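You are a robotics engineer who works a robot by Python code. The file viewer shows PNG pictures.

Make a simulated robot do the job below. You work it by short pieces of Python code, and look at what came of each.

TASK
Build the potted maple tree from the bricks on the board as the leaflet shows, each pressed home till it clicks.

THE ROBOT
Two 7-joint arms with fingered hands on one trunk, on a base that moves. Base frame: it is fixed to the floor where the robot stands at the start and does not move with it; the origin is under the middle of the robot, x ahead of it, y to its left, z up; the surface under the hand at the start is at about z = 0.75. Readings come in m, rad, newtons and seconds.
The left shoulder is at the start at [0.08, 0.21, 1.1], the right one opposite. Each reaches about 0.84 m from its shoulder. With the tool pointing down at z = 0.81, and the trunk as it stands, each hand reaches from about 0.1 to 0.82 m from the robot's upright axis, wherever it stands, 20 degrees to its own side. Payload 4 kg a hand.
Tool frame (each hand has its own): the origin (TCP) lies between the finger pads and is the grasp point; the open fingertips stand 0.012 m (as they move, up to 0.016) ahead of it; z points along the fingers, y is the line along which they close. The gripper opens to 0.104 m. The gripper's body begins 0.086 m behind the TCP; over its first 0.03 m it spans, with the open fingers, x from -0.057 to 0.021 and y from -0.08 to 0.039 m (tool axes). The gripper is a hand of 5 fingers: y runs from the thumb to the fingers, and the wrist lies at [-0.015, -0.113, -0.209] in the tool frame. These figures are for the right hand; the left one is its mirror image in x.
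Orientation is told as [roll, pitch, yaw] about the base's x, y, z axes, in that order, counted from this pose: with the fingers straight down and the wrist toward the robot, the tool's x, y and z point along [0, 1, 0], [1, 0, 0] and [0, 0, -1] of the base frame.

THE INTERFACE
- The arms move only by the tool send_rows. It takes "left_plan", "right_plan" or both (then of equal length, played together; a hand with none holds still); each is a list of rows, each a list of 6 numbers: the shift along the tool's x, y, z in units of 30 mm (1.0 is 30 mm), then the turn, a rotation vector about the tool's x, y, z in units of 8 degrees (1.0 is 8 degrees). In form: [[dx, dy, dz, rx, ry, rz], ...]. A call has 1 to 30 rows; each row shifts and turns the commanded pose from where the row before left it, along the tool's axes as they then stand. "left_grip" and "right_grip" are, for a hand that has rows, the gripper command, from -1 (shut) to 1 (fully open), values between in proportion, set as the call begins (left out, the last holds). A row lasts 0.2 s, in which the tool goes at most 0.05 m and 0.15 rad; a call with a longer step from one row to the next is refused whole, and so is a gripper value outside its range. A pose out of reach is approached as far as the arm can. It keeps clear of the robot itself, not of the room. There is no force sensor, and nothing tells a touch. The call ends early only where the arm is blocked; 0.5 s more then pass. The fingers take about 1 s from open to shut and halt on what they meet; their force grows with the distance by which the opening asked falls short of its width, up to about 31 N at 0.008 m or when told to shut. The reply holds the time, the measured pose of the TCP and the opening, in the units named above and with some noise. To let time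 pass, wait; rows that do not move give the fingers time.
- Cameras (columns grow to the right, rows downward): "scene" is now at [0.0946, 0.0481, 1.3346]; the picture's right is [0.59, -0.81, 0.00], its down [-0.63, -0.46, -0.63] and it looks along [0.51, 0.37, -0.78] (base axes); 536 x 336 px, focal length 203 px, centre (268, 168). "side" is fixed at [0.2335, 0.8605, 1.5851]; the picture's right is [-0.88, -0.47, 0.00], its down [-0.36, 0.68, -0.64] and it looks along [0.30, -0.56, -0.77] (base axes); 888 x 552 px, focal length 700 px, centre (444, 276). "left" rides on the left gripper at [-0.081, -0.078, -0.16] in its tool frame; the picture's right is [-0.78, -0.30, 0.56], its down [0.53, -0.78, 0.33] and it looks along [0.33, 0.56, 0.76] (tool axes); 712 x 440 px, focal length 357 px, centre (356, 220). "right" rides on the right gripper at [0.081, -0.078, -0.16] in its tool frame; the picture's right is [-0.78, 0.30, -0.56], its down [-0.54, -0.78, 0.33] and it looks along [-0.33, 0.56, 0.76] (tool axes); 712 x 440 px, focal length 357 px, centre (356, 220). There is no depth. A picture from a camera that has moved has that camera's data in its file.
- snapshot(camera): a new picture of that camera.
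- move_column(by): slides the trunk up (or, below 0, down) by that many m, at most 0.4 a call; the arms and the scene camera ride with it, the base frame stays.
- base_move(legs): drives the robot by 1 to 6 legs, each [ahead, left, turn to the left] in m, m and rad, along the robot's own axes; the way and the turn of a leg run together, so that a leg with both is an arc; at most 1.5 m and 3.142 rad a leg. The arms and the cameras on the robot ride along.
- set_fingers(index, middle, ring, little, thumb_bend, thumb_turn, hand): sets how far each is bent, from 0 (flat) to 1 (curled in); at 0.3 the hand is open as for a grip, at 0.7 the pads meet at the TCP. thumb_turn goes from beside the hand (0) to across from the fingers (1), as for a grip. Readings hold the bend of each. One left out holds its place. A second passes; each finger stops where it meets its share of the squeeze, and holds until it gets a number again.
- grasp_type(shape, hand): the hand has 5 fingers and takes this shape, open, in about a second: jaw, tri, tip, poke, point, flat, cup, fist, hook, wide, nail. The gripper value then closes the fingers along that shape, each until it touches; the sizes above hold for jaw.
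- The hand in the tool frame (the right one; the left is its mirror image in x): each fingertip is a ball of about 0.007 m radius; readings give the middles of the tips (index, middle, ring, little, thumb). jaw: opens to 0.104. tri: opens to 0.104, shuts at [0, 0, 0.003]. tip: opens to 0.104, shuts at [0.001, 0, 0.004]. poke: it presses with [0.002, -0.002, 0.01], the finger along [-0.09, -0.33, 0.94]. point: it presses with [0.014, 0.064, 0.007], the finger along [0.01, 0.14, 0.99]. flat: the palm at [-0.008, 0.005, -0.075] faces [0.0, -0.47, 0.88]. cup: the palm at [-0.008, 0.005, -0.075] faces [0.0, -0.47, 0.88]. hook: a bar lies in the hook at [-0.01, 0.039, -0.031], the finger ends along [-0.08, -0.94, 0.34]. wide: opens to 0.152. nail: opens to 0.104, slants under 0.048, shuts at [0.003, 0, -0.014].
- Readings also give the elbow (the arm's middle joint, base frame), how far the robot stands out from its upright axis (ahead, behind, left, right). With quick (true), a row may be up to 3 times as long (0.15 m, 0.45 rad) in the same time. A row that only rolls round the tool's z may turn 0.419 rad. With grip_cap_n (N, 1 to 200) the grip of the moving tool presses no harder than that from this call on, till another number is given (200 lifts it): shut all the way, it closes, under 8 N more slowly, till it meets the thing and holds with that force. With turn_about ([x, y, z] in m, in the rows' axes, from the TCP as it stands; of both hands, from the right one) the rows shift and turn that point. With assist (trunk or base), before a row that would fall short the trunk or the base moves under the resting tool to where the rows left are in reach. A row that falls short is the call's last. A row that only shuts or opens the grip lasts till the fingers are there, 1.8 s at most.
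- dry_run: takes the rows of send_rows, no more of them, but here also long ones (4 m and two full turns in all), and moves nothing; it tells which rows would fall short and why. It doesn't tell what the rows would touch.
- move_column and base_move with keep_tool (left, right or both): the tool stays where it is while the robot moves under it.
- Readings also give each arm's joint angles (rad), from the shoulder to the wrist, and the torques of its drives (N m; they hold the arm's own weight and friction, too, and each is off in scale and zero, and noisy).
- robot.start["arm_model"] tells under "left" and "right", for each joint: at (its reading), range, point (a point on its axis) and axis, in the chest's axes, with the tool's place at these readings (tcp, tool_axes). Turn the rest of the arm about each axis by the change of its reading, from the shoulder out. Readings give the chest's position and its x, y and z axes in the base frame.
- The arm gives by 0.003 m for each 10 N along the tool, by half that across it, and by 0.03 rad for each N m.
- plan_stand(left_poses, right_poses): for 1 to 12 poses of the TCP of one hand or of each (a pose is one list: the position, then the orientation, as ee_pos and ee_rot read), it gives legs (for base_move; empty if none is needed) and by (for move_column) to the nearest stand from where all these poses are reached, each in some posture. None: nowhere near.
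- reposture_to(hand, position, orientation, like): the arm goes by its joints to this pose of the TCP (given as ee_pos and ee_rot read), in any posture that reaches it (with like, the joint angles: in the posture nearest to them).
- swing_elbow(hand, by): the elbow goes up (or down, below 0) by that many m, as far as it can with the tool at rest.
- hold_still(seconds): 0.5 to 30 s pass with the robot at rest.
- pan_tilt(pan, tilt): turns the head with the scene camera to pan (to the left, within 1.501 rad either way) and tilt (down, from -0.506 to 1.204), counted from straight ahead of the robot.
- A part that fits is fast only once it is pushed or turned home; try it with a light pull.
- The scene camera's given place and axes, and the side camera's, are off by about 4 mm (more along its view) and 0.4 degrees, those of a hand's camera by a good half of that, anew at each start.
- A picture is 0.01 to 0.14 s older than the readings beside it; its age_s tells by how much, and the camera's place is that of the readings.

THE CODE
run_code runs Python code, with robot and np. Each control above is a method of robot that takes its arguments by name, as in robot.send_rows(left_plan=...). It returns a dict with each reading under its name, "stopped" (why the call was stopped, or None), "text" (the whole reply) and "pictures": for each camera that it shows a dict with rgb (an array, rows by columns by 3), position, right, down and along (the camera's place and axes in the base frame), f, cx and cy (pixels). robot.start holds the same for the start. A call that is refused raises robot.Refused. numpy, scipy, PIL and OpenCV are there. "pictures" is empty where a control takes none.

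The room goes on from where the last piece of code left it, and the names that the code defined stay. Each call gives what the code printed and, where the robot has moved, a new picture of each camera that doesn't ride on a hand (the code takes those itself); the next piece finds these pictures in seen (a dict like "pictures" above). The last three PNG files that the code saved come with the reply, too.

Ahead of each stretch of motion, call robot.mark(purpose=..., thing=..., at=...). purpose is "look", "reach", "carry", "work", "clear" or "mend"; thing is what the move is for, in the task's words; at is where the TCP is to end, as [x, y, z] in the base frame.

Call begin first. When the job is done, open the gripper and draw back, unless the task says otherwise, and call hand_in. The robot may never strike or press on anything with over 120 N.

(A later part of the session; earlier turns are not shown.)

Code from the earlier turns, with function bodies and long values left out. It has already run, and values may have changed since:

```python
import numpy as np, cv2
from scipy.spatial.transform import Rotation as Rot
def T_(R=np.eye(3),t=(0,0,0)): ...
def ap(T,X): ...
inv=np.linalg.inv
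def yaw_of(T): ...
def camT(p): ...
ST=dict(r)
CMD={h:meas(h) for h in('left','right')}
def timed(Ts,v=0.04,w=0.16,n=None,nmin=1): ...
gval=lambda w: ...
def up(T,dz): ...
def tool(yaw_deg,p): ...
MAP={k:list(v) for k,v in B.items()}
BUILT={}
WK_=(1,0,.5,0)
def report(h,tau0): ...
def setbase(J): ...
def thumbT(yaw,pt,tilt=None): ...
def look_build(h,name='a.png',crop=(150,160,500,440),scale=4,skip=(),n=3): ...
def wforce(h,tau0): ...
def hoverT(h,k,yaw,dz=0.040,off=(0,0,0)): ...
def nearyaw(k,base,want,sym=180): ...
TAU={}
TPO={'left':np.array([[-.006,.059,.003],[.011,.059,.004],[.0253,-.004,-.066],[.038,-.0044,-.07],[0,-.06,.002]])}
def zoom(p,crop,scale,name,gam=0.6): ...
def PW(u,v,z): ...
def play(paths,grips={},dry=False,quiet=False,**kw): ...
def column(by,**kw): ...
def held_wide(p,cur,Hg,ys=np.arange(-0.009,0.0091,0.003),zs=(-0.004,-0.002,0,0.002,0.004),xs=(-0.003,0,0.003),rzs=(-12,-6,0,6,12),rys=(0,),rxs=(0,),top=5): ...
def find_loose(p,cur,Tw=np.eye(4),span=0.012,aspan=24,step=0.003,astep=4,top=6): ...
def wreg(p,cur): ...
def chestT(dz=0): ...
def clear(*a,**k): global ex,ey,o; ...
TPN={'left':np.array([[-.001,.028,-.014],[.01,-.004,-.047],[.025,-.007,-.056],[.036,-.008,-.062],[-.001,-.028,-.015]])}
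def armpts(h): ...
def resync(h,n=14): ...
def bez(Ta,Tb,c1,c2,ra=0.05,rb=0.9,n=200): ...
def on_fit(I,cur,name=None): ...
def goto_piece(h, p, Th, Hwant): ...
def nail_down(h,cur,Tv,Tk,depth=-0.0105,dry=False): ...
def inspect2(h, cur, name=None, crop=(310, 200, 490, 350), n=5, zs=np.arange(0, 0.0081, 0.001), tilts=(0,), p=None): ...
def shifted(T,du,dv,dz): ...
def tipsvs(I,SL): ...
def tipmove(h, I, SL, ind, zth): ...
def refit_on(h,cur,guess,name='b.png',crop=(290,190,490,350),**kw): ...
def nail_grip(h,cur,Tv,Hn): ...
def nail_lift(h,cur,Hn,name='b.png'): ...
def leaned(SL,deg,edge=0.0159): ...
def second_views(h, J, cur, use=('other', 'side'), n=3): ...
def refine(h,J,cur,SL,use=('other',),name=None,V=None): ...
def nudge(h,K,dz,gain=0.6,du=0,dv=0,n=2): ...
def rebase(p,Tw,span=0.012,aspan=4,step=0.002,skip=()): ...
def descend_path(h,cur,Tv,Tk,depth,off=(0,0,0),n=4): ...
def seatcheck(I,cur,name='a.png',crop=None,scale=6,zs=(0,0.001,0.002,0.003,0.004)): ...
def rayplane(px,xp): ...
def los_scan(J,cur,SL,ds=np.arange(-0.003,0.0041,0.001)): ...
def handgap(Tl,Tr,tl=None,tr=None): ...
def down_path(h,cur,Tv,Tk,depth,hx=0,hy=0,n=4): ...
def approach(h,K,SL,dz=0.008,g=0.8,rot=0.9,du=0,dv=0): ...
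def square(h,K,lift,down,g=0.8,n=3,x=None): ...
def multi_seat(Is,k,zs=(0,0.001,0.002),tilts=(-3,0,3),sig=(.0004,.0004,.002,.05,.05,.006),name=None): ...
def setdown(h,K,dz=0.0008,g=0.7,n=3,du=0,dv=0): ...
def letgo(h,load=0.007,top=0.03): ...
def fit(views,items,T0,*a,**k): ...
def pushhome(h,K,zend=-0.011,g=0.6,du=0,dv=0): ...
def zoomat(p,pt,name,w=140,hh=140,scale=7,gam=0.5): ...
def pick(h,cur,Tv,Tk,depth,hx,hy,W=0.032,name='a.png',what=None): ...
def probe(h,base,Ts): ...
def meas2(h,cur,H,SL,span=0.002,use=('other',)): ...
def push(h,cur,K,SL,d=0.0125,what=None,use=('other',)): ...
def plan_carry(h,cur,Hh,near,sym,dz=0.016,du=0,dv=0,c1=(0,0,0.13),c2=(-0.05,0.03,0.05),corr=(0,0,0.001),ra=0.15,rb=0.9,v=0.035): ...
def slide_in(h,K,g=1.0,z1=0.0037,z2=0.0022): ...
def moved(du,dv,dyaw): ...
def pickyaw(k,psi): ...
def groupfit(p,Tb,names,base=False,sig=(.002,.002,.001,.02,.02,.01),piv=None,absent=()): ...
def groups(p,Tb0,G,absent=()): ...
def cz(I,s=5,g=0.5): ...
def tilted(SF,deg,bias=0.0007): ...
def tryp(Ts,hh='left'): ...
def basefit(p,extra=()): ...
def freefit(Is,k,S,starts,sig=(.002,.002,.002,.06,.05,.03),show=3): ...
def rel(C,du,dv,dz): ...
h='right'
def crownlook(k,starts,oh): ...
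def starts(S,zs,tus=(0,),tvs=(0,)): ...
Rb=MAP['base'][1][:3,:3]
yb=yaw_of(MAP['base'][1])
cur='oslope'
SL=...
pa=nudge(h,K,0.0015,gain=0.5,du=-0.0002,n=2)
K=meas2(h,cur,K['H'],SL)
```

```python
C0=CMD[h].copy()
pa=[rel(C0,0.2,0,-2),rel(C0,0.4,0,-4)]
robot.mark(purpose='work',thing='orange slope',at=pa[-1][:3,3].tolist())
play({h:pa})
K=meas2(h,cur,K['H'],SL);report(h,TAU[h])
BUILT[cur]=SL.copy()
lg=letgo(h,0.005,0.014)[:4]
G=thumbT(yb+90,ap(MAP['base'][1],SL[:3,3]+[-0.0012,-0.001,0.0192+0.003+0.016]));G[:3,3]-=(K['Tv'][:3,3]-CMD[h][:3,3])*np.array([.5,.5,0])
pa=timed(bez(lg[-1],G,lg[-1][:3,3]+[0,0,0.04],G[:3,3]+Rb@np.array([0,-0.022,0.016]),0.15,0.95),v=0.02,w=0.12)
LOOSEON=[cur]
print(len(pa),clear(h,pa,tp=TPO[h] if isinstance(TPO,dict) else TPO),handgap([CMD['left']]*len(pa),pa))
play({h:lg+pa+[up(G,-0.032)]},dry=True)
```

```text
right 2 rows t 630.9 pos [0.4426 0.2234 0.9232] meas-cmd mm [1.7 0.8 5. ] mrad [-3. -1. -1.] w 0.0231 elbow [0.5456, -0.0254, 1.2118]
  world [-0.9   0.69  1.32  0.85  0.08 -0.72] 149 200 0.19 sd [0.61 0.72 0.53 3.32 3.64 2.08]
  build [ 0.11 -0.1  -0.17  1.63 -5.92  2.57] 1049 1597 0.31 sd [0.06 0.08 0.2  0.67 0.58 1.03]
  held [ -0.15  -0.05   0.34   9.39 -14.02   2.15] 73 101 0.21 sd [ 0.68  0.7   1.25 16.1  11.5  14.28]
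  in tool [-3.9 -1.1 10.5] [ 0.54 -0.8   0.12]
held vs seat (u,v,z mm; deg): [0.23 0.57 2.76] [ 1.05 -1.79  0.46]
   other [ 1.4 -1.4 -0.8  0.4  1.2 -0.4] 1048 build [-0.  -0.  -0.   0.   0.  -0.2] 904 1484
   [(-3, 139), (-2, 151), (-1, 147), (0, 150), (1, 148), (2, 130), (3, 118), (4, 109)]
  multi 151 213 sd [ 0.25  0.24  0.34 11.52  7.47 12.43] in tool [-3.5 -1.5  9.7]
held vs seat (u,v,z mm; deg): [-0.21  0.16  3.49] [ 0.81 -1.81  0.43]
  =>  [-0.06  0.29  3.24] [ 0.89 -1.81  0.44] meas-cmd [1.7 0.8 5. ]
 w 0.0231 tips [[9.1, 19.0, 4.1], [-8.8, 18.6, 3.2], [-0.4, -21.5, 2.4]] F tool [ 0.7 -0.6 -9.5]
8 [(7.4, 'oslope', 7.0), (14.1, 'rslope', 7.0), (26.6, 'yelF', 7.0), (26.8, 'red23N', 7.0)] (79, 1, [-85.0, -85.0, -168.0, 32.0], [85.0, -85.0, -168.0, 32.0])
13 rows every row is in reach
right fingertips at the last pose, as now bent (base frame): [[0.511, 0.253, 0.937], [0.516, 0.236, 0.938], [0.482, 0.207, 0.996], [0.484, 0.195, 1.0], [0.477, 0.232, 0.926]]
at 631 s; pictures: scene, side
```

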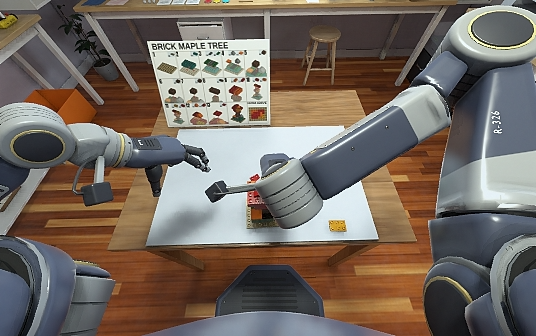

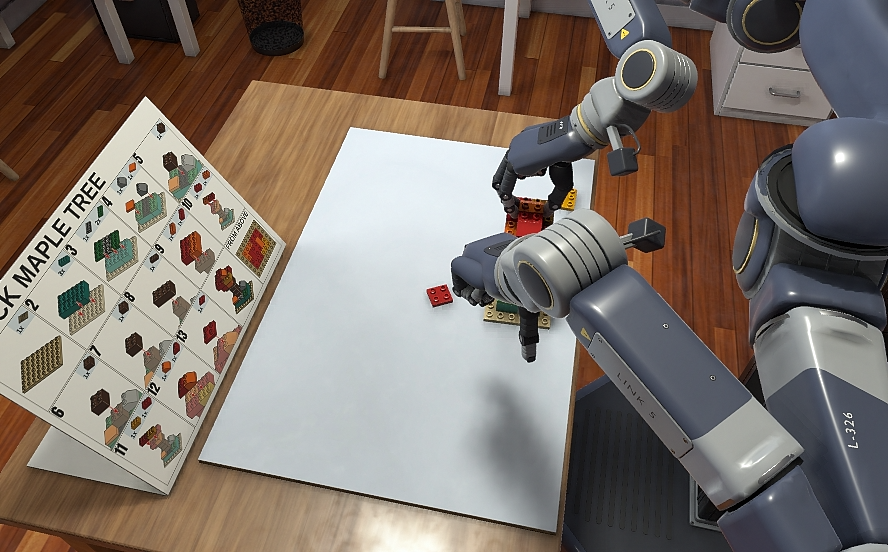

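```python
robot.mark(purpose='clear',thing='orange slope',at=lg[-1][:3,3].tolist())
play({h:lg},{h:gval(0.046)})
robot.mark(purpose='reach',thing='orange slope',at=pa[-1][:3,3].tolist())
play({h:pa},{h:1.0});TAU[h]=ST[h+'_joint torques']
Ia,Ib,Ts,th=crownlook(cur,starts(SL,(0.002,0.0035),(0,),(-3,0,3)),'left')
```

```text
right 4 rows t 632.1 pos [0.4431 0.2232 0.9317] meas-cmd mm [ 2.2  0.6 -0.2] mrad [-4.  2.  0.] w 0.045 elbow [0.5446, -0.0283, 1.2182]
right 8 rows t 634.3 pos [0.4955 0.2386 0.9661] meas-cmd mm [ 2.   1.2 -1.2] mrad [-7.  2. -0.] w 0.0984 elbow [0.5339, -0.0311, 1.2429]
  world [-0.7  0.  -0.5  0.2  0.6  0.2] 109 build [ 0.1  0.  -0.2  2.9 -2.2  2.2] 397 568
  world [ 1.1 -1.5 -0.8  0.4 -0.4 -0. ] 153 build [ 0.   0.3 -0.1  2.1 -2.5  1.6] 1258 2024
   oslope (144, [-0.07, 0.13, 3.46], [0.9, -2.3, -0.3]) of 193
   oslope (143, [-0.21, 0.11, 3.5], [1.0, -1.9, -0.3]) of 193
   oslope (143, [-0.11, 0.11, 3.51], [1.0, -2.2, -0.3]) of 193
thumb vs seat [-1.8  1.2 38.2]
at 634 s; pictures: scene, side, a.png, b.png
```

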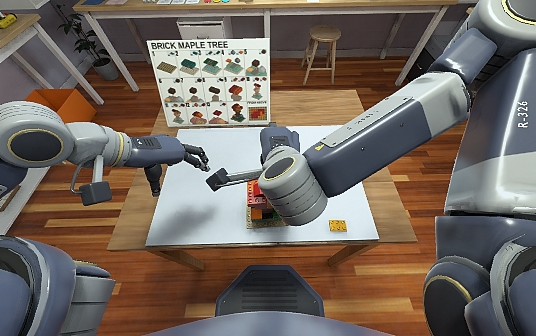

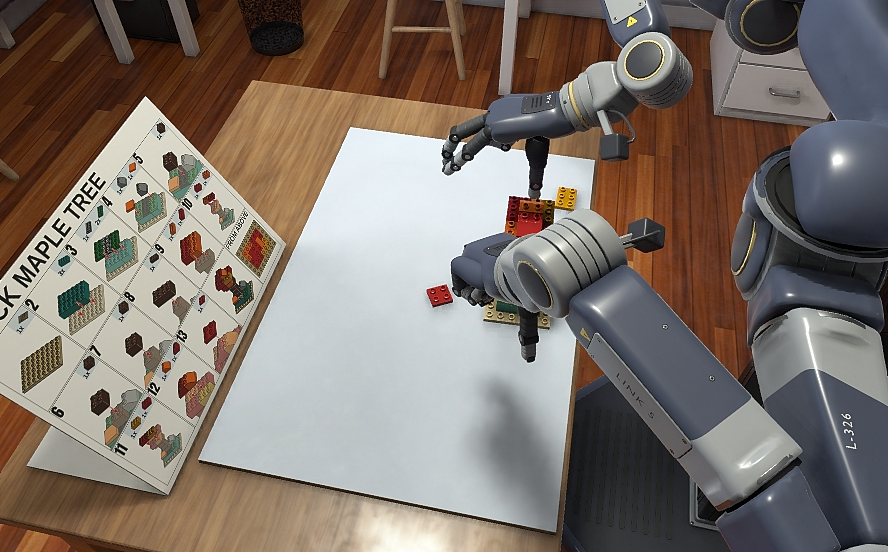

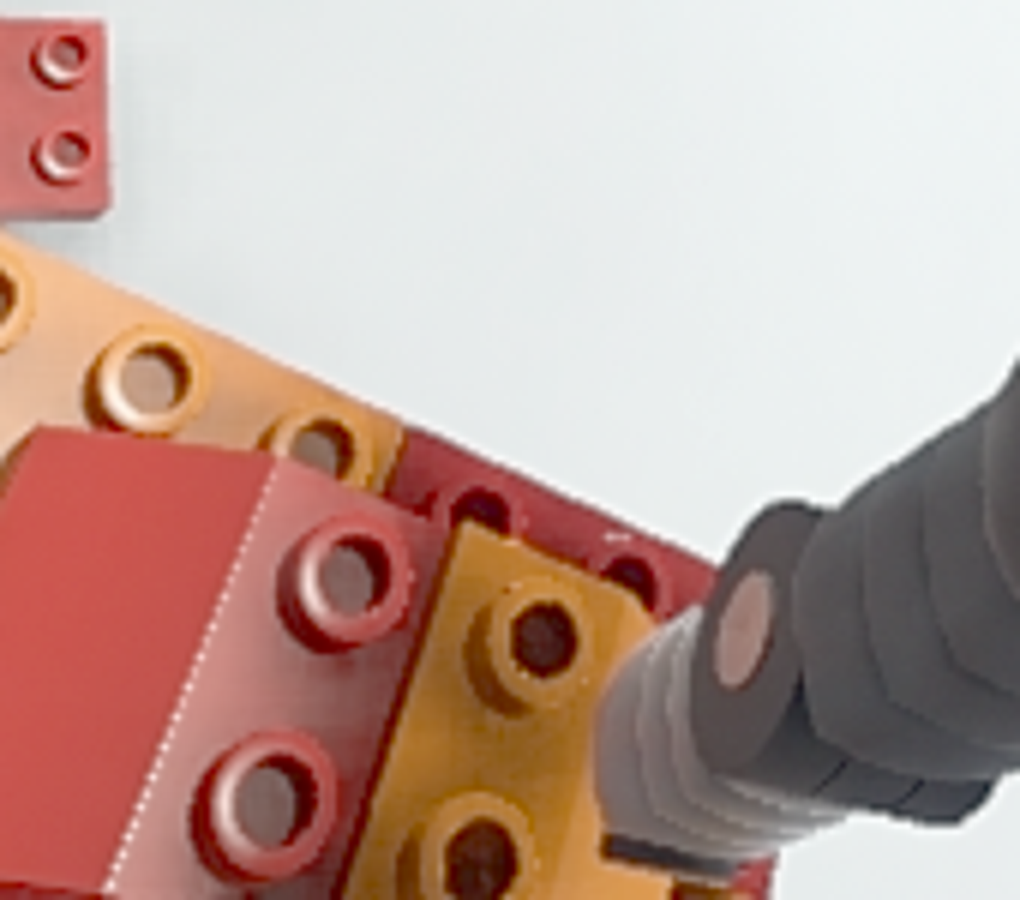

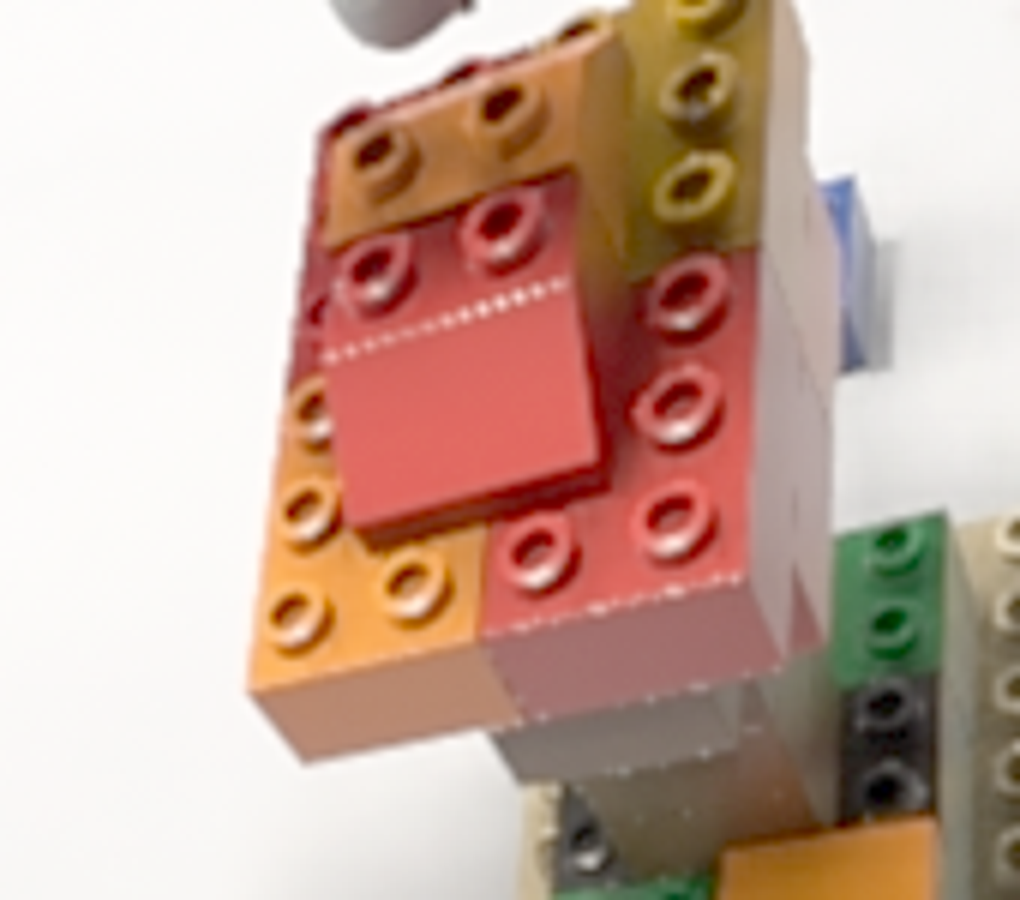

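```python
C0=CMD[h].copy()
pa=[rel(C0,1.6,-0.5,-4),rel(C0,2.1,-0.7,-8)]
robot.mark(purpose='reach',thing='orange slope',at=pa[-1][:3,3].tolist())
play({h:pa});TAU[h]=ST[h+'_joint torques']
Ia,Ib,Ts,th=crownlook(cur,starts(SL,(0.0035,),(0,),(0,-2)),'left')
_=freefit([Ia,Ib],'rslope',BUILT['rslope'],starts(BUILT['rslope'],(0,0.0007),(0,),(-2,0,2)),sig=(.001,.001,.002,.05,.05,.02))
```

```text
right 2 rows t 635.0 pos [0.4947 0.2377 0.9589] meas-cmd mm [ 1.1  2.5 -0.4] mrad [-6.  4.  1.] w 0.0984 elbow [0.5386, -0.0261, 1.2383]
  world [-1.5  0.9 -0.9  0.5  1.3  0.7] 102 build [-0.1 -0.  -0.2  2.5 -3.1  0.6] 417 593
  world [-0.1  0.5 -1.1  1.6  0.7  0.1] 161 build [-0.3 -0.1  0.2  1.  -2.4  2. ] 1286 2025
   oslope (149, [-0.08, 0.05, 3.45], [0.8, -2.2, -0.3]) of 200
   oslope (149, [-0.03, 0.05, 3.43], [0.8, -2.3, -0.3]) of 201
thumb vs seat [ 0.6  0.  30.9]
   rslope (206, [-0.0, 0.06, -0.08], [0.3, -0.0, 0.1]) of 284
   rslope (206, [-0.0, 0.05, -0.07], [0.3, -0.1, 0.1]) of 284
   rslope (206, [-0.01, 0.06, -0.08], [0.3, 0.0, 0.1]) of 284
at 635 s; pictures: scene, side, a.png, b.png
```

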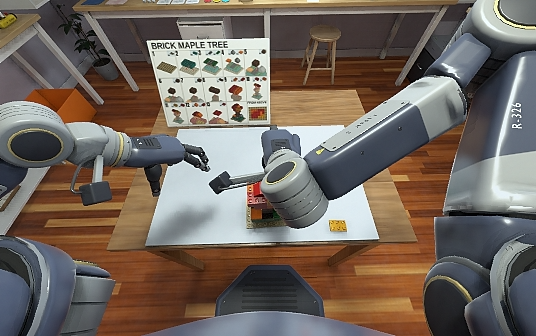

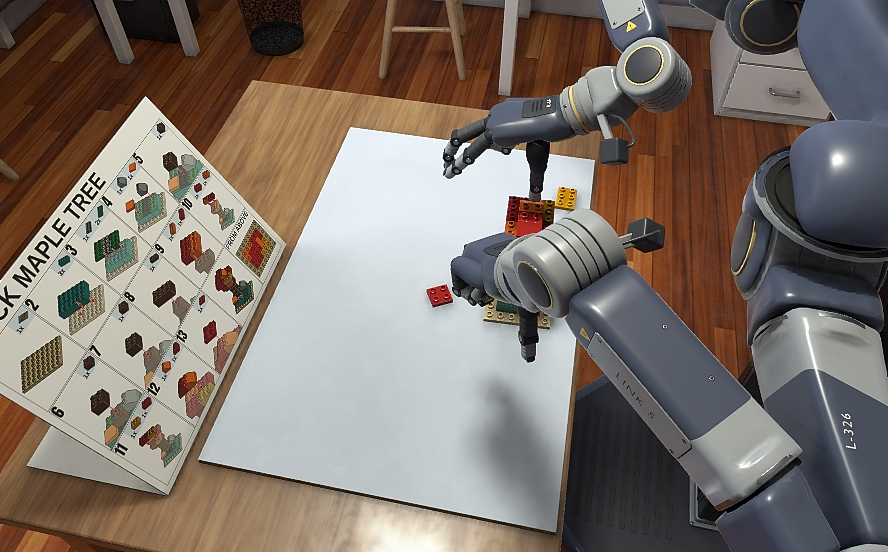

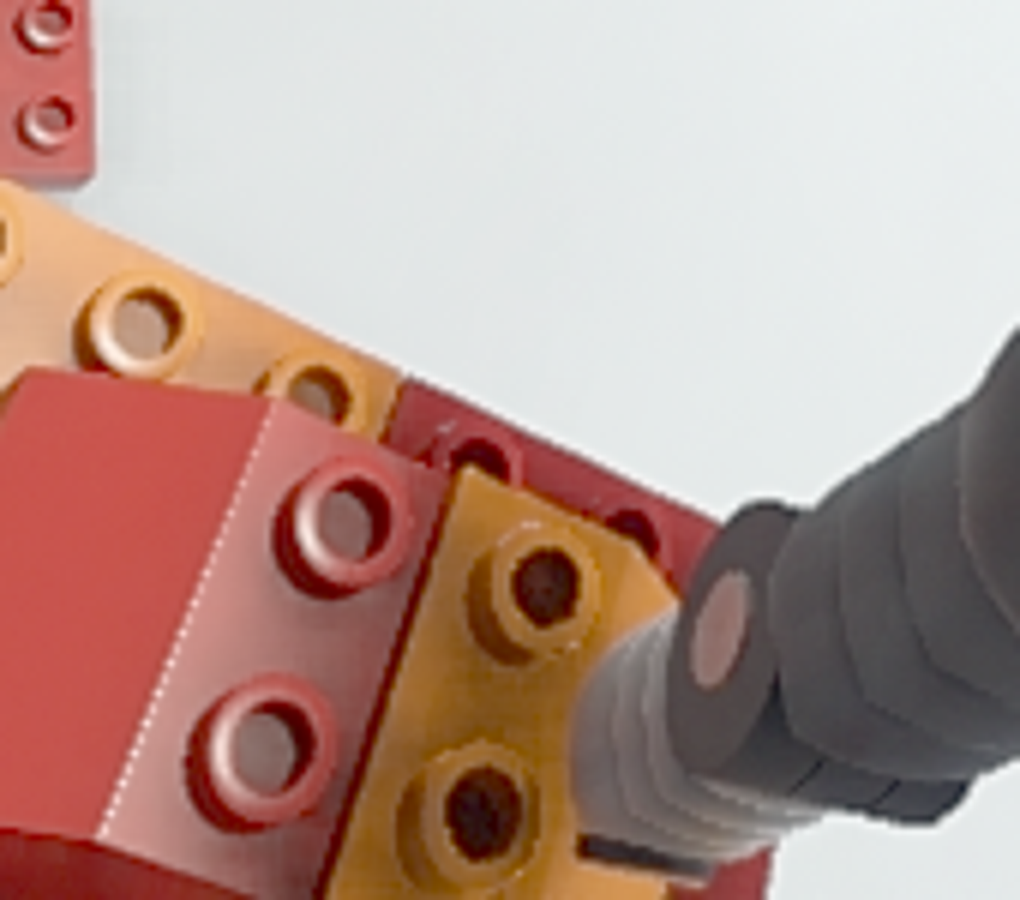

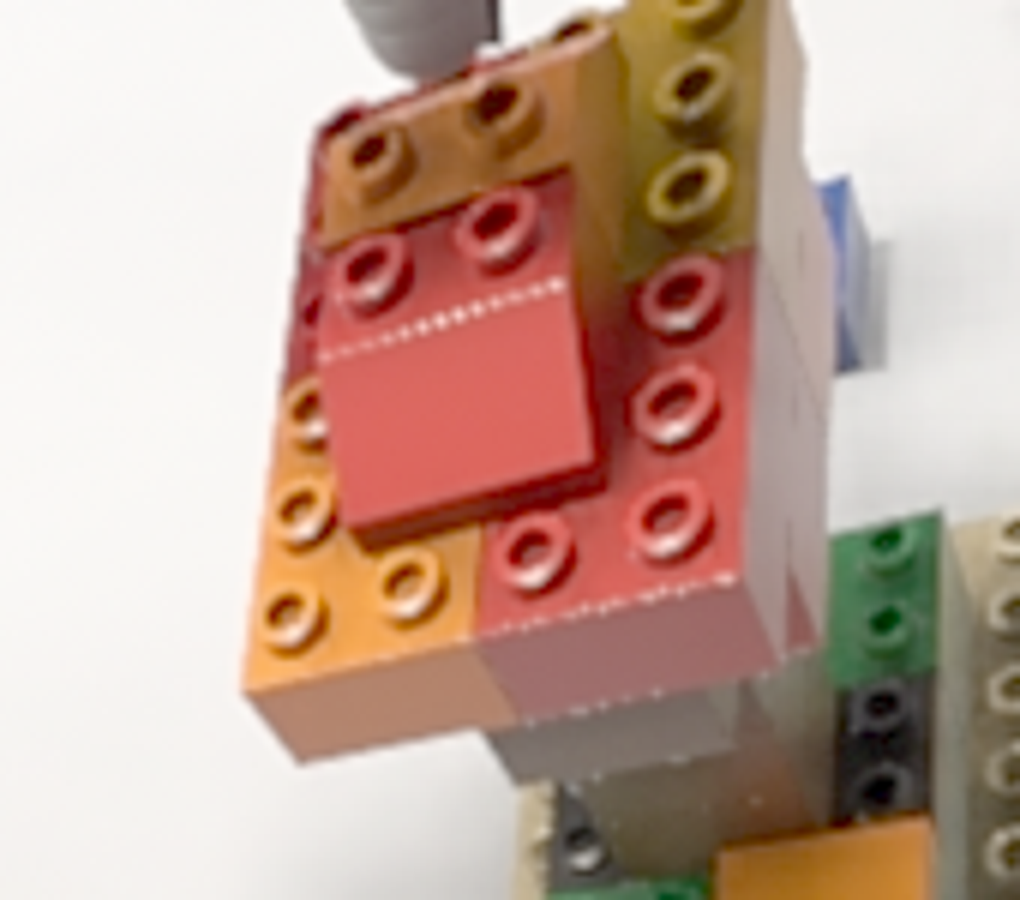

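```python
C0=CMD[h].copy()
pa=[rel(C0,*d) for d in ((0.6,0.5,-3.5),(0.9,1.2,-8.5),(1.1,2.0,-13),(1.2,2.8,-17),(1.3,3.5,-20.5))]
robot.mark(purpose='work',thing='orange slope',at=pa[-1][:3,3].tolist())
play({h:pa});print('F',np.round(wforce(h,TAU[h]),1))
Ia,Ib,Ts,th=crownlook(cur,starts(SL,(0.0,0.0015,0.003),(0,),(-3,0,3)),'left')
```

```text
right 5 rows t 636.5 pos [0.497  0.2363 0.9479] meas-cmd mm [-0.3  1.2  9.1] mrad [-9. 38.  3.] w 0.1031 elbow [0.5417, -0.0401, 1.2312]
F [-0.3 -2.6 20.2]
  world [-1.9 -0.4 -1.2 -0.5  1.5  0.6] 103 build [-0.1 -0.7  0.4  7.9 -0.8  1. ] 393 590
  world [ 0.8 -0.4 -0.5  1.1 -0.5 -0.1] 151 build [-0.3 -0.1  0.3 10.9 -0.3  1.1] 1217 2026
   oslope (128, [0.21, -0.11, 0.79], [0.7, -1.4, -0.1]) of 198
   oslope (128, [0.02, -0.19, 0.95], [0.7, -1.1, -0.1]) of 198
   oslope (127, [-0.02, 0.06, 0.61], [1.4, -0.8, -0.5]) of 185
thumb vs seat [ 3.2  0.4 22.1]
at 636 s; pictures: scene, side, a.png, b.png
```

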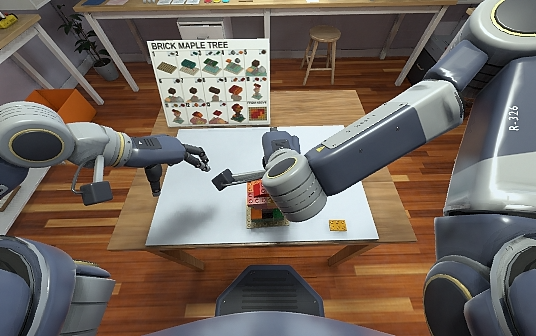

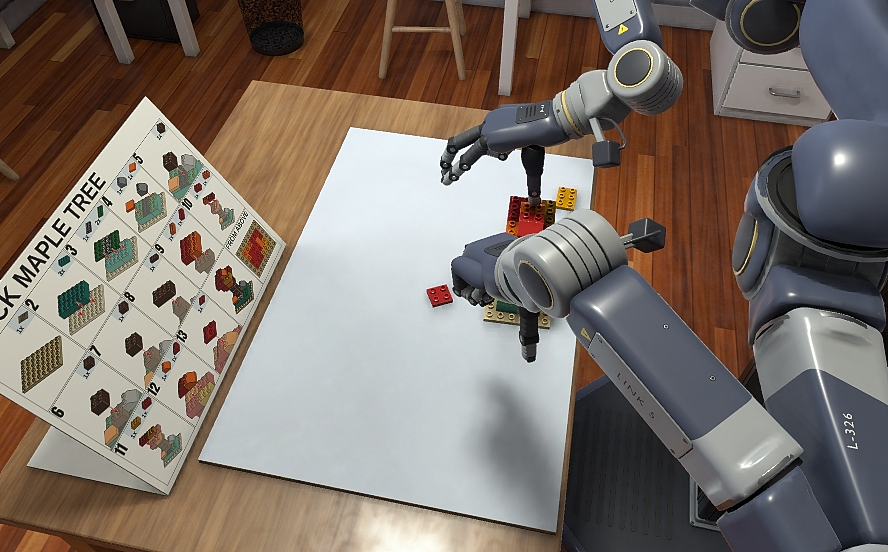

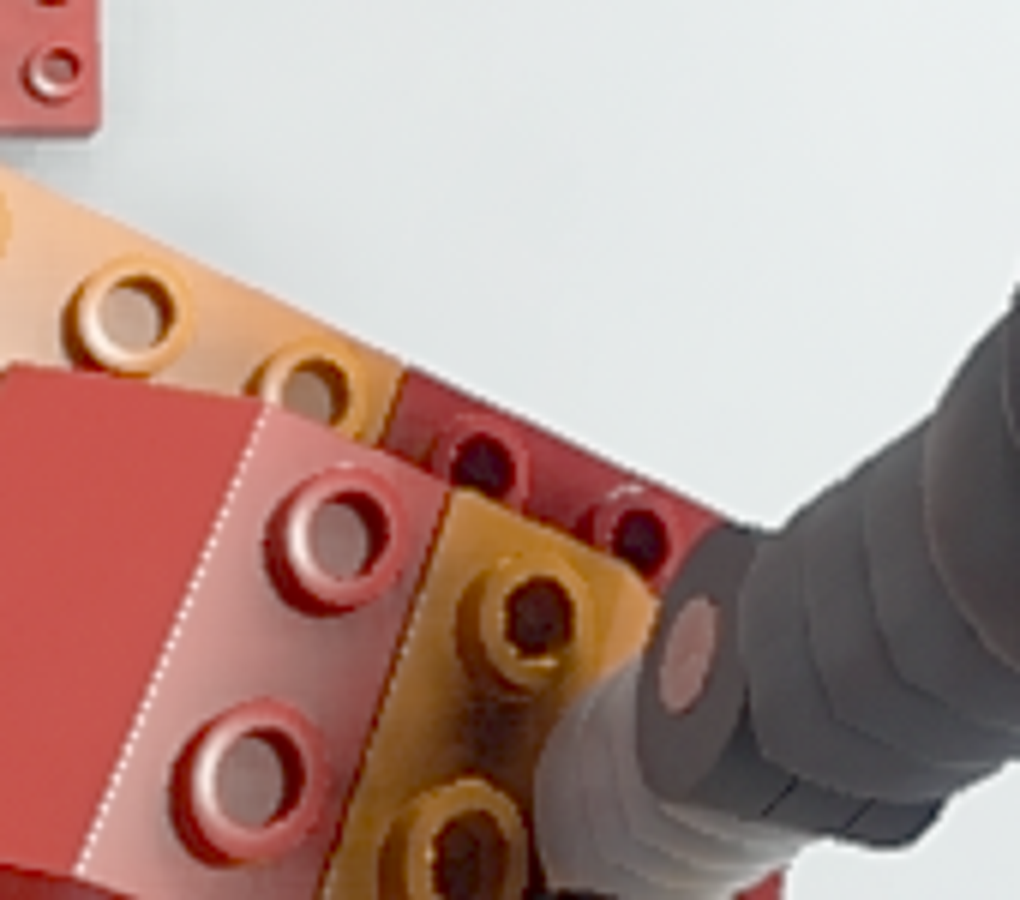

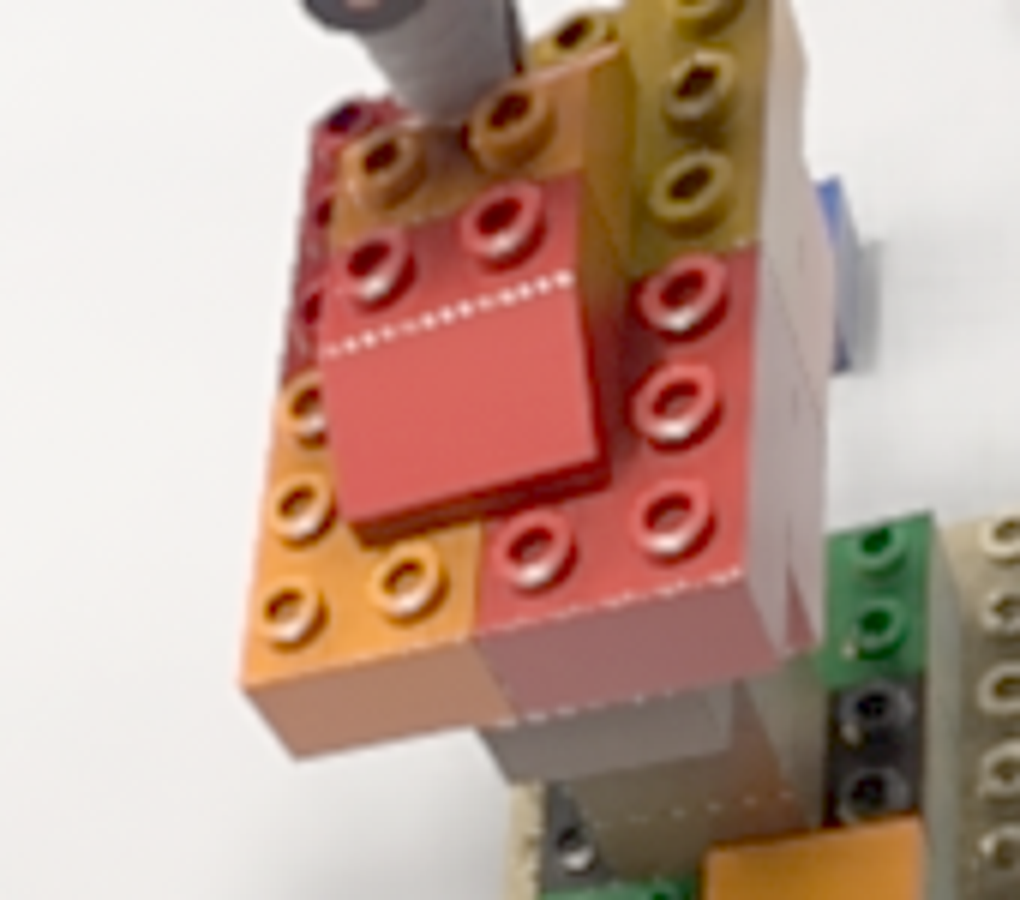

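```python
C0=CMD[h].copy()
pa=[rel(C0,*d) for d in ((-0.2,1.4,-2.5),(-0.4,2.6,-5.0))]
robot.mark(purpose='work',thing='orange slope',at=pa[-1][:3,3].tolist())
play({h:pa});print('F',np.round(wforce(h,TAU[h]),1))
Ia,Ib,Ts,th=crownlook(cur,starts(SL,(0.0,0.001),(-1,1),(-2,0,2)),'left')
```

```text
right 2 rows t 637.4 pos [0.4983 0.2368 0.9467] meas-cmd mm [-1.3  0.5 12.9] mrad [-13.  54.   7.] w 0.1008 elbow [0.544, -0.0381, 1.2315]
F [ 0.4 -3.9 25.3]
  world [-0.7  0.6 -0.5  0.6  0.5 -0. ] 118 build [-0.1 -0.9  0.3  7.3 -1.7  0.4] 384 587
  world [ 0.8 -0.4 -0.5  1.1 -0.5 -0.1] 149 build [-0.3 -0.   0.2 11.4 -0.5  1.8] 1236 2024
   oslope (118, [0.16, 0.13, 0.44], [1.2, -1.1, -0.3]) of 181
   oslope (118, [0.14, 0.2, 0.47], [1.5, -1.0, -0.3]) of 181
   oslope (118, [-0.08, 0.17, 0.54], [1.5, -0.6, -0.2]) of 183
thumb vs seat [ 3.2  0.1 21. ]
at 637 s; pictures: scene, side, a.png, b.png
```

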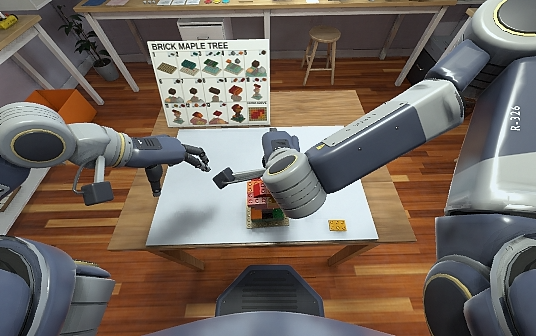

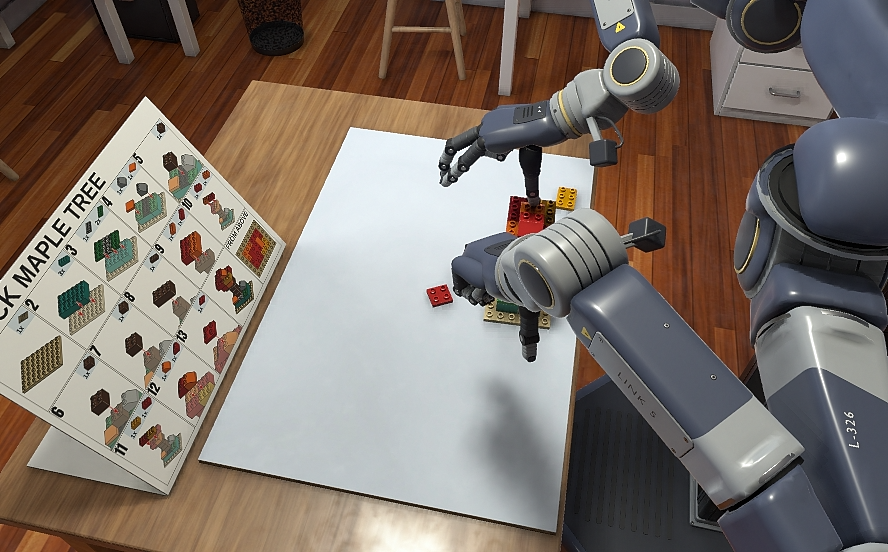

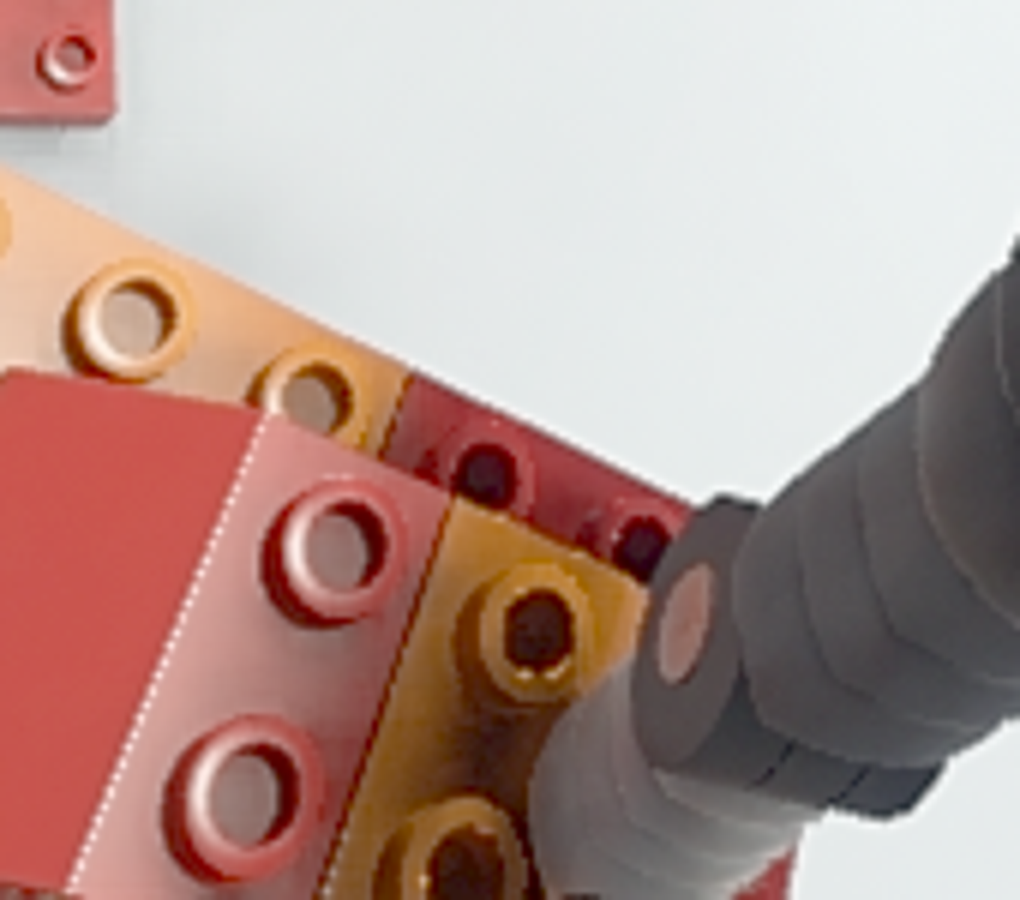

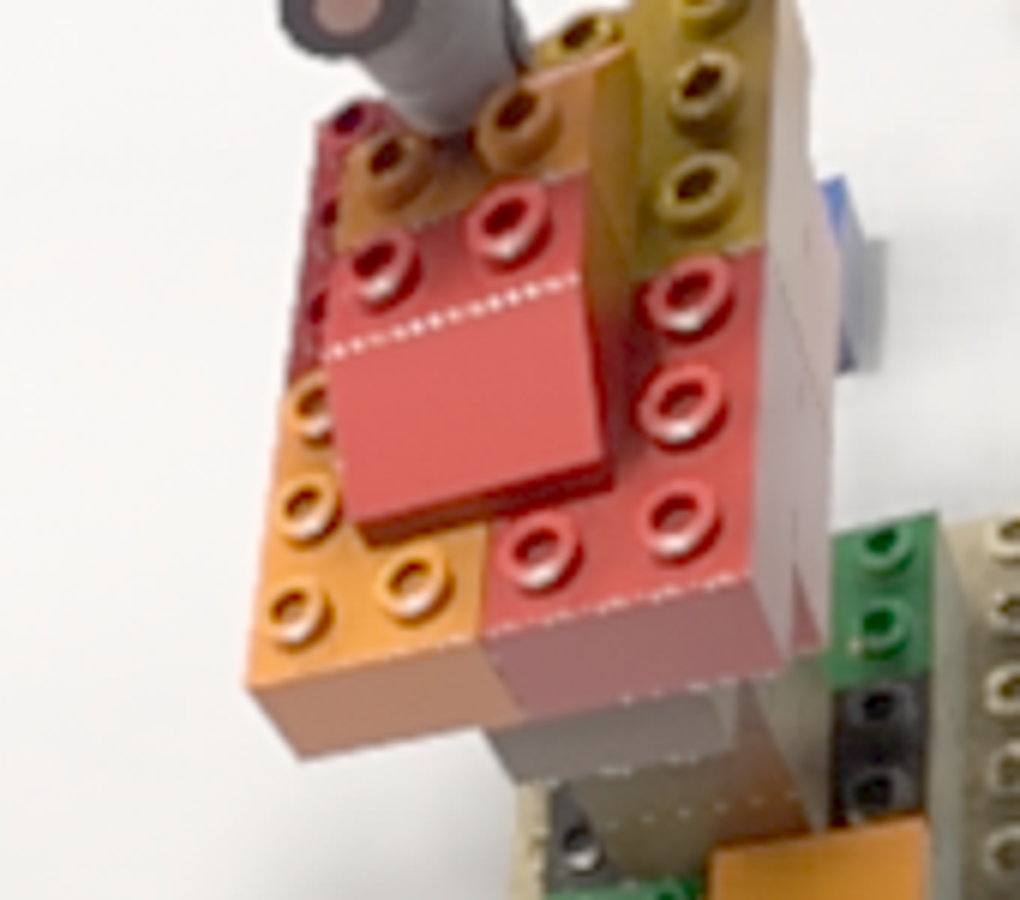

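```python
TOP=['or23','red23N','red23R','yelF','rslope','red24','or24']
def crownref(I,skip,names=None):
    names=[k for k in (names or TOP) if k not in skip];c=np.array([0,0,0.14])
    items=[(MAP[k][0],T_(t=-c)@BUILT[k]) for k in names]
    oth=[(MAP[k][0],I['Tb']@T) for k,T in BUILT.items() if k not in names]
    T,i=fit([I['p']],items,I['Tb']@T_(t=c),(.002,.002,.001,.02,.02,.01),(3,2,1.5,1.2,1.2),others=oth,wk=WK_)
    D=inv(I['Tb']@T_(t=c))@T;print('crown',np.round(D[:3,3]*1000,2),np.round(np.degrees(Rot.from_matrix(D[:3,:3]).as_rotvec()),2),i['good'],i['n'])
    J=dict(I);J['Tb']=T@T_(t=-c);return J
Ia=look_build(h,None,skip=(cur,),n=8);Ib=look_build('left',None,skip=(cur,),n=8)
Ja=crownref(Ia,(cur,));Jb=crownref(Ib,(cur,))
T,V=freefit([Ja,Jb],cur,BUILT[cur],starts(SL,(0.0,0.001),(-1,1),(-2,0,2)),sig=(.0003,.0003,.002,.05,.05,.005),show=5)
T,V=freefit([Ja,Jb],'rslope',BUILT['rslope'],starts(BUILT['rslope'],(0.0,),(0,),(0,)),sig=(.0003,.0003,.002,.05,.05,.005))
```

```text
world [-0.7  0.5 -0.5  0.5  0.5 -0. ] 118 build [-0.1 -0.9  0.3  7.4 -1.7  0.2] 388 587
  world [ 0.8 -0.5 -0.5  1.  -0.5 -0.1] 150 build [-0.3 -0.   0.1 11.4 -0.4  1.8] 1219 2024
crown [ 0.01  0.15 -0.29] [0.65 0.16 0.07] 256 367
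crown [ 0.19 -0.08  0.08] [ 0.21 -0.44 -0.06] 482 740
   oslope (116, [-0.06, 0.13, 0.4], [0.5, -0.4, -0.0]) of 187
   oslope (115, [-0.07, 0.18, 0.37], [0.8, -0.3, -0.1]) of 186
   oslope (113, [-0.02, 0.13, 0.39], [0.5, -0.5, -0.0]) of 187
   oslope (112, [-0.0, 0.15, 0.26], [0.5, -0.4, -0.1]) of 182
   oslope (112, [-0.01, 0.18, 0.28], [0.7, -0.4, -0.0]) of 182
   rslope (199, [-0.03, 0.02, 0.01], [0.1, -0.0, 0.0]) of 275
at 637 s; pictures: none, as the robot has not moved
```

```python
C0=CMD[h].copy()
lg=[rel(C0,0,-2,7),rel(C0,0,-3.8,14),rel(C0,0,-4,27),rel(C0,0,-4,44)]
robot.mark(purpose='clear',thing='orange slope',at=lg[-1][:3,3].tolist())
play({h:lg});LOOSEON=[]
Ia=look_build(h,None,skip=(cur,),n=8);Ib=look_build('left',None,skip=(cur,),n=8)
Ja=crownref(Ia,(cur,));Jb=crownref(Ib,(cur,))
T,V=freefit([Ja,Jb],cur,BUILT[cur],starts(SL,(0.0,0.001),(-1,1),(-2,0,2)),sig=(.0003,.0003,.002,.05,.05,.005),show=5)
zoomat(Ia['p'],(Ia['Tb']@BUILT[cur])[:3,3]+[0,0,0.01],'a.png',150,130,7)
zoomat(Ib['p'],(Ib['Tb']@BUILT[cur])[:3,3]+[0,0,0.0],'b.png',110,100,9)
```

```text
right 4 rows t 638.8 pos [0.4987 0.2354 0.9758] meas-cmd mm [ 2.9  0.4 -2. ] mrad [-6.  3. -1.] w 0.0981 elbow [0.5318, -0.0429, 1.2508]
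  world [-1.2  1.5 -0.9  1.   1.4  1.1] 122 build [ 0.7  0.9  0.1  0.8 -4.1 20.9] 380 547
  world [ 0.6 -0.8 -1.   0.9  0.2 -0.2] 158 build [ 0.6  1.2  0.1  0.  -3.3 19. ] 1271 2034
crown [-0.04 -0.01  0.05] [0.22 0.05 0.02] 250 356
crown [ 0.26  0.04 -0.04] [-0.08 -0.44 -0.03] 500 743
   oslope (129, [0.1, 0.15, 0.49], [0.2, -0.7, -0.0]) of 195
   oslope (128, [0.09, 0.15, 0.49], [0.2, -0.7, -0.0]) of 195
   oslope (128, [0.09, 0.16, 0.5], [0.3, -0.7, -0.0]) of 195
   oslope (128, [0.09, 0.17, 0.49], [0.3, -0.6, -0.0]) of 195
   oslope (128, [0.1, 0.13, 0.52], [0.2, -0.7, -0.0]) of 195
at 639 s; pictures: scene, side, a.png, b.png
```

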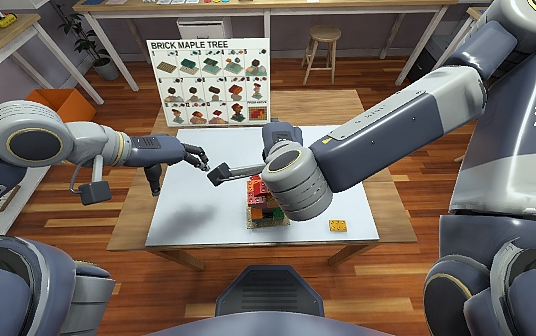

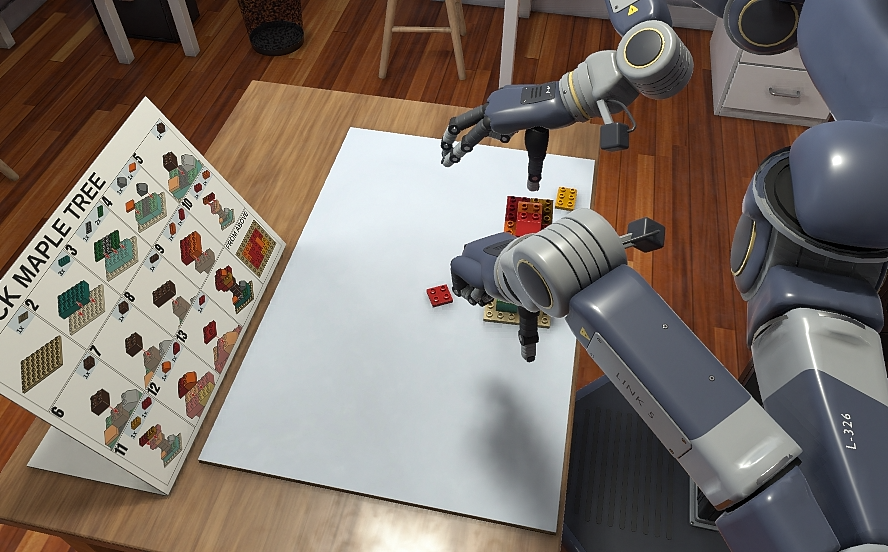

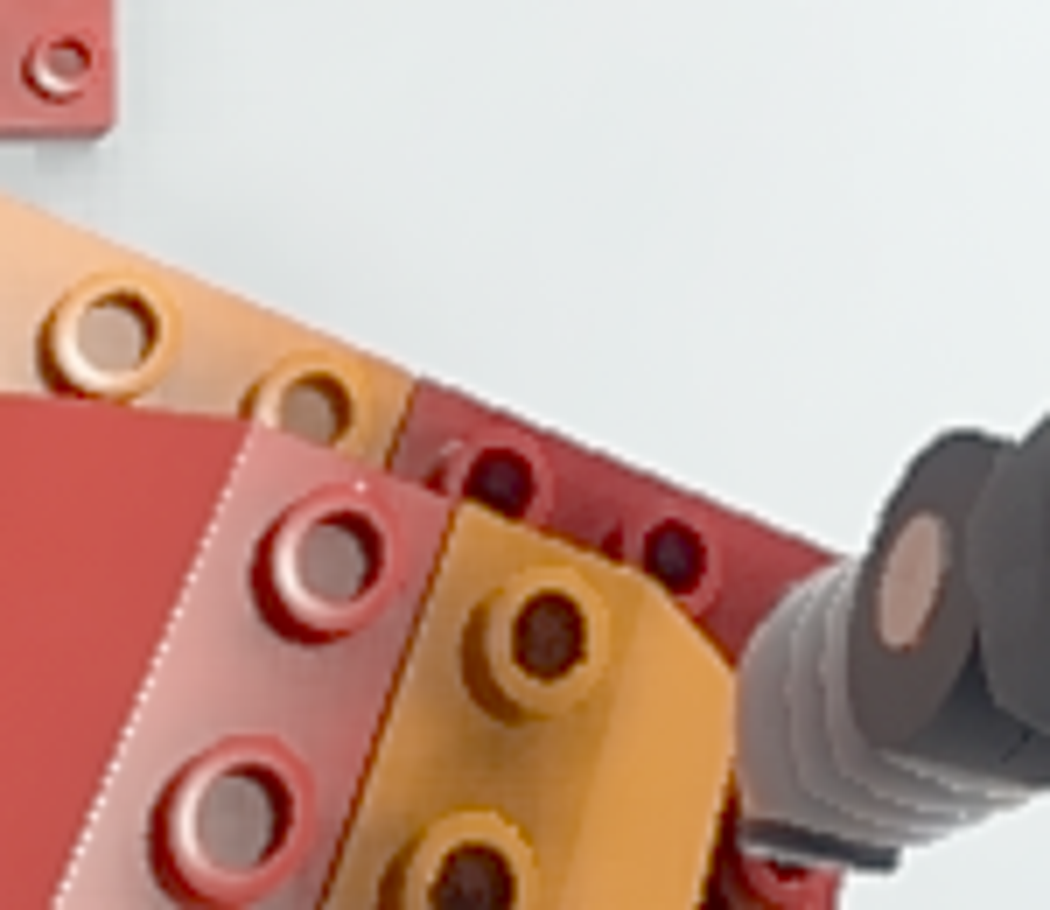

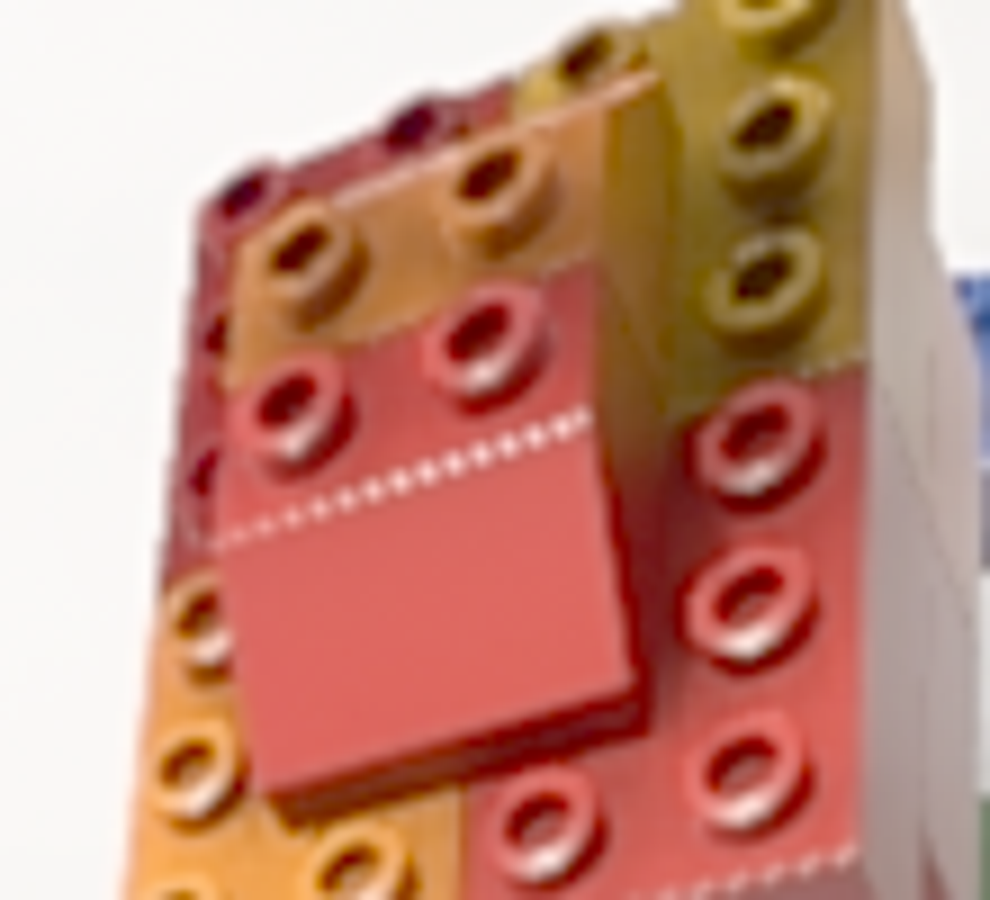

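```python
setbase(Ib);Rb=MAP['base'][1][:3,:3];yb=yaw_of(MAP['base'][1]);print('yb',yb,MAP['base'][1][:3,3])
CAMR=inv(Ia['p']['tool'])@camT(Ia['p'])
def pix(Tt,CAM,P):
    q=ap(inv(Tt@CAM),P);return np.round([356+357*q[0]/q[2],220+357*q[1]/q[2],q[2]*1000])
for psi,u,v,z in ((58,.19,.04,.19),(58,.19,.03,.205),(65,.185,.02,.20),(60,.18,.03,.21)):
    W=tool(yb+90+psi,PW(u,v,z));print(psi,u,v,z,[pix(W,CAMR,PW(*q)).tolist() for q in ((0,0,.176),(.032,0,.147),(0,0,.03))])
print('plate',np.round(inv(MAP['base'][1])@MAP['redpl'][1],3)[:2])
for want in (-152,-62):
    yw=nearyaw('redpl',0,yb+90+want,90);Hv=hoverT('left','redpl',yw,0.030)
    print('psi',round(yw-yb-90),clear('left',[Hv,up(Hv,-0.0405)],tp=TPN['left'],skip=('redpl',)))
yw=nearyaw('redpl',0,yb+90-152,90);Hv=hoverT('left','redpl',yw,0.030)
pal=timed(bez(CMD['left'],Hv,CMD['left'][:3,3]+Rb@np.array([0.02,0.10,0.0]),Hv[:3,3]+Rb@np.array([-0.04,0.05,0.10]),0.0,0.8),v=0.035)
print(len(pal),clear('left',pal,tp=TPN['left']))
play({'left':pal+[up(Hv,-0.0405)]},dry=True)
```

```text
yb -69.80557212958138 [0.4391 0.2338 0.7627]
58 0.19 0.04 0.19 [[239.0, 8.0, 232.0], [229.0, 77.0, 245.0], [192.0, 127.0, 343.0]]
58 0.19 0.03 0.205 [[247.0, 30.0, 250.0], [237.0, 93.0, 262.0], [199.0, 136.0, 361.0]]
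65 0.185 0.02 0.2 [[293.0, 45.0, 264.0], [277.0, 103.0, 274.0], [234.0, 143.0, 375.0]]
60 0.18 0.03 0.21 [[254.0, 48.0, 254.0], [243.0, 109.0, 266.0], [205.0, 148.0, 365.0]]
plate [[-0.442 -0.897  0.    -0.028]
 [ 0.897 -0.442  0.     0.116]]
psi -154 [(21.6, 'base', 1.0), (29.6, 'black', 1.0), (30.4, 'greenN', 1.0), (30.8, 'tealB2', 1.0)]
psi -64 [(-11.0, 'or23', 1.0), (-10.7, 'red23R', 1.0), (4.6, 'rslope', 0.75), (11.2, 'red24', 1.0)]
19 [(26.1, 'redpl', 18.0), (37.4, 'red24', 17.25), (38.6, 'or24', 17.75), (42.0, 'black', 18.0)]
20 rows every row is in reach
left fingertips at the last pose, as now bent (base frame): [[0.493, 0.267, 0.748], [0.505, 0.254, 0.747], [0.562, 0.291, 0.806], [0.571, 0.285, 0.812], [0.58, 0.347, 0.749]]
at 639 s; pictures: scene, side
```

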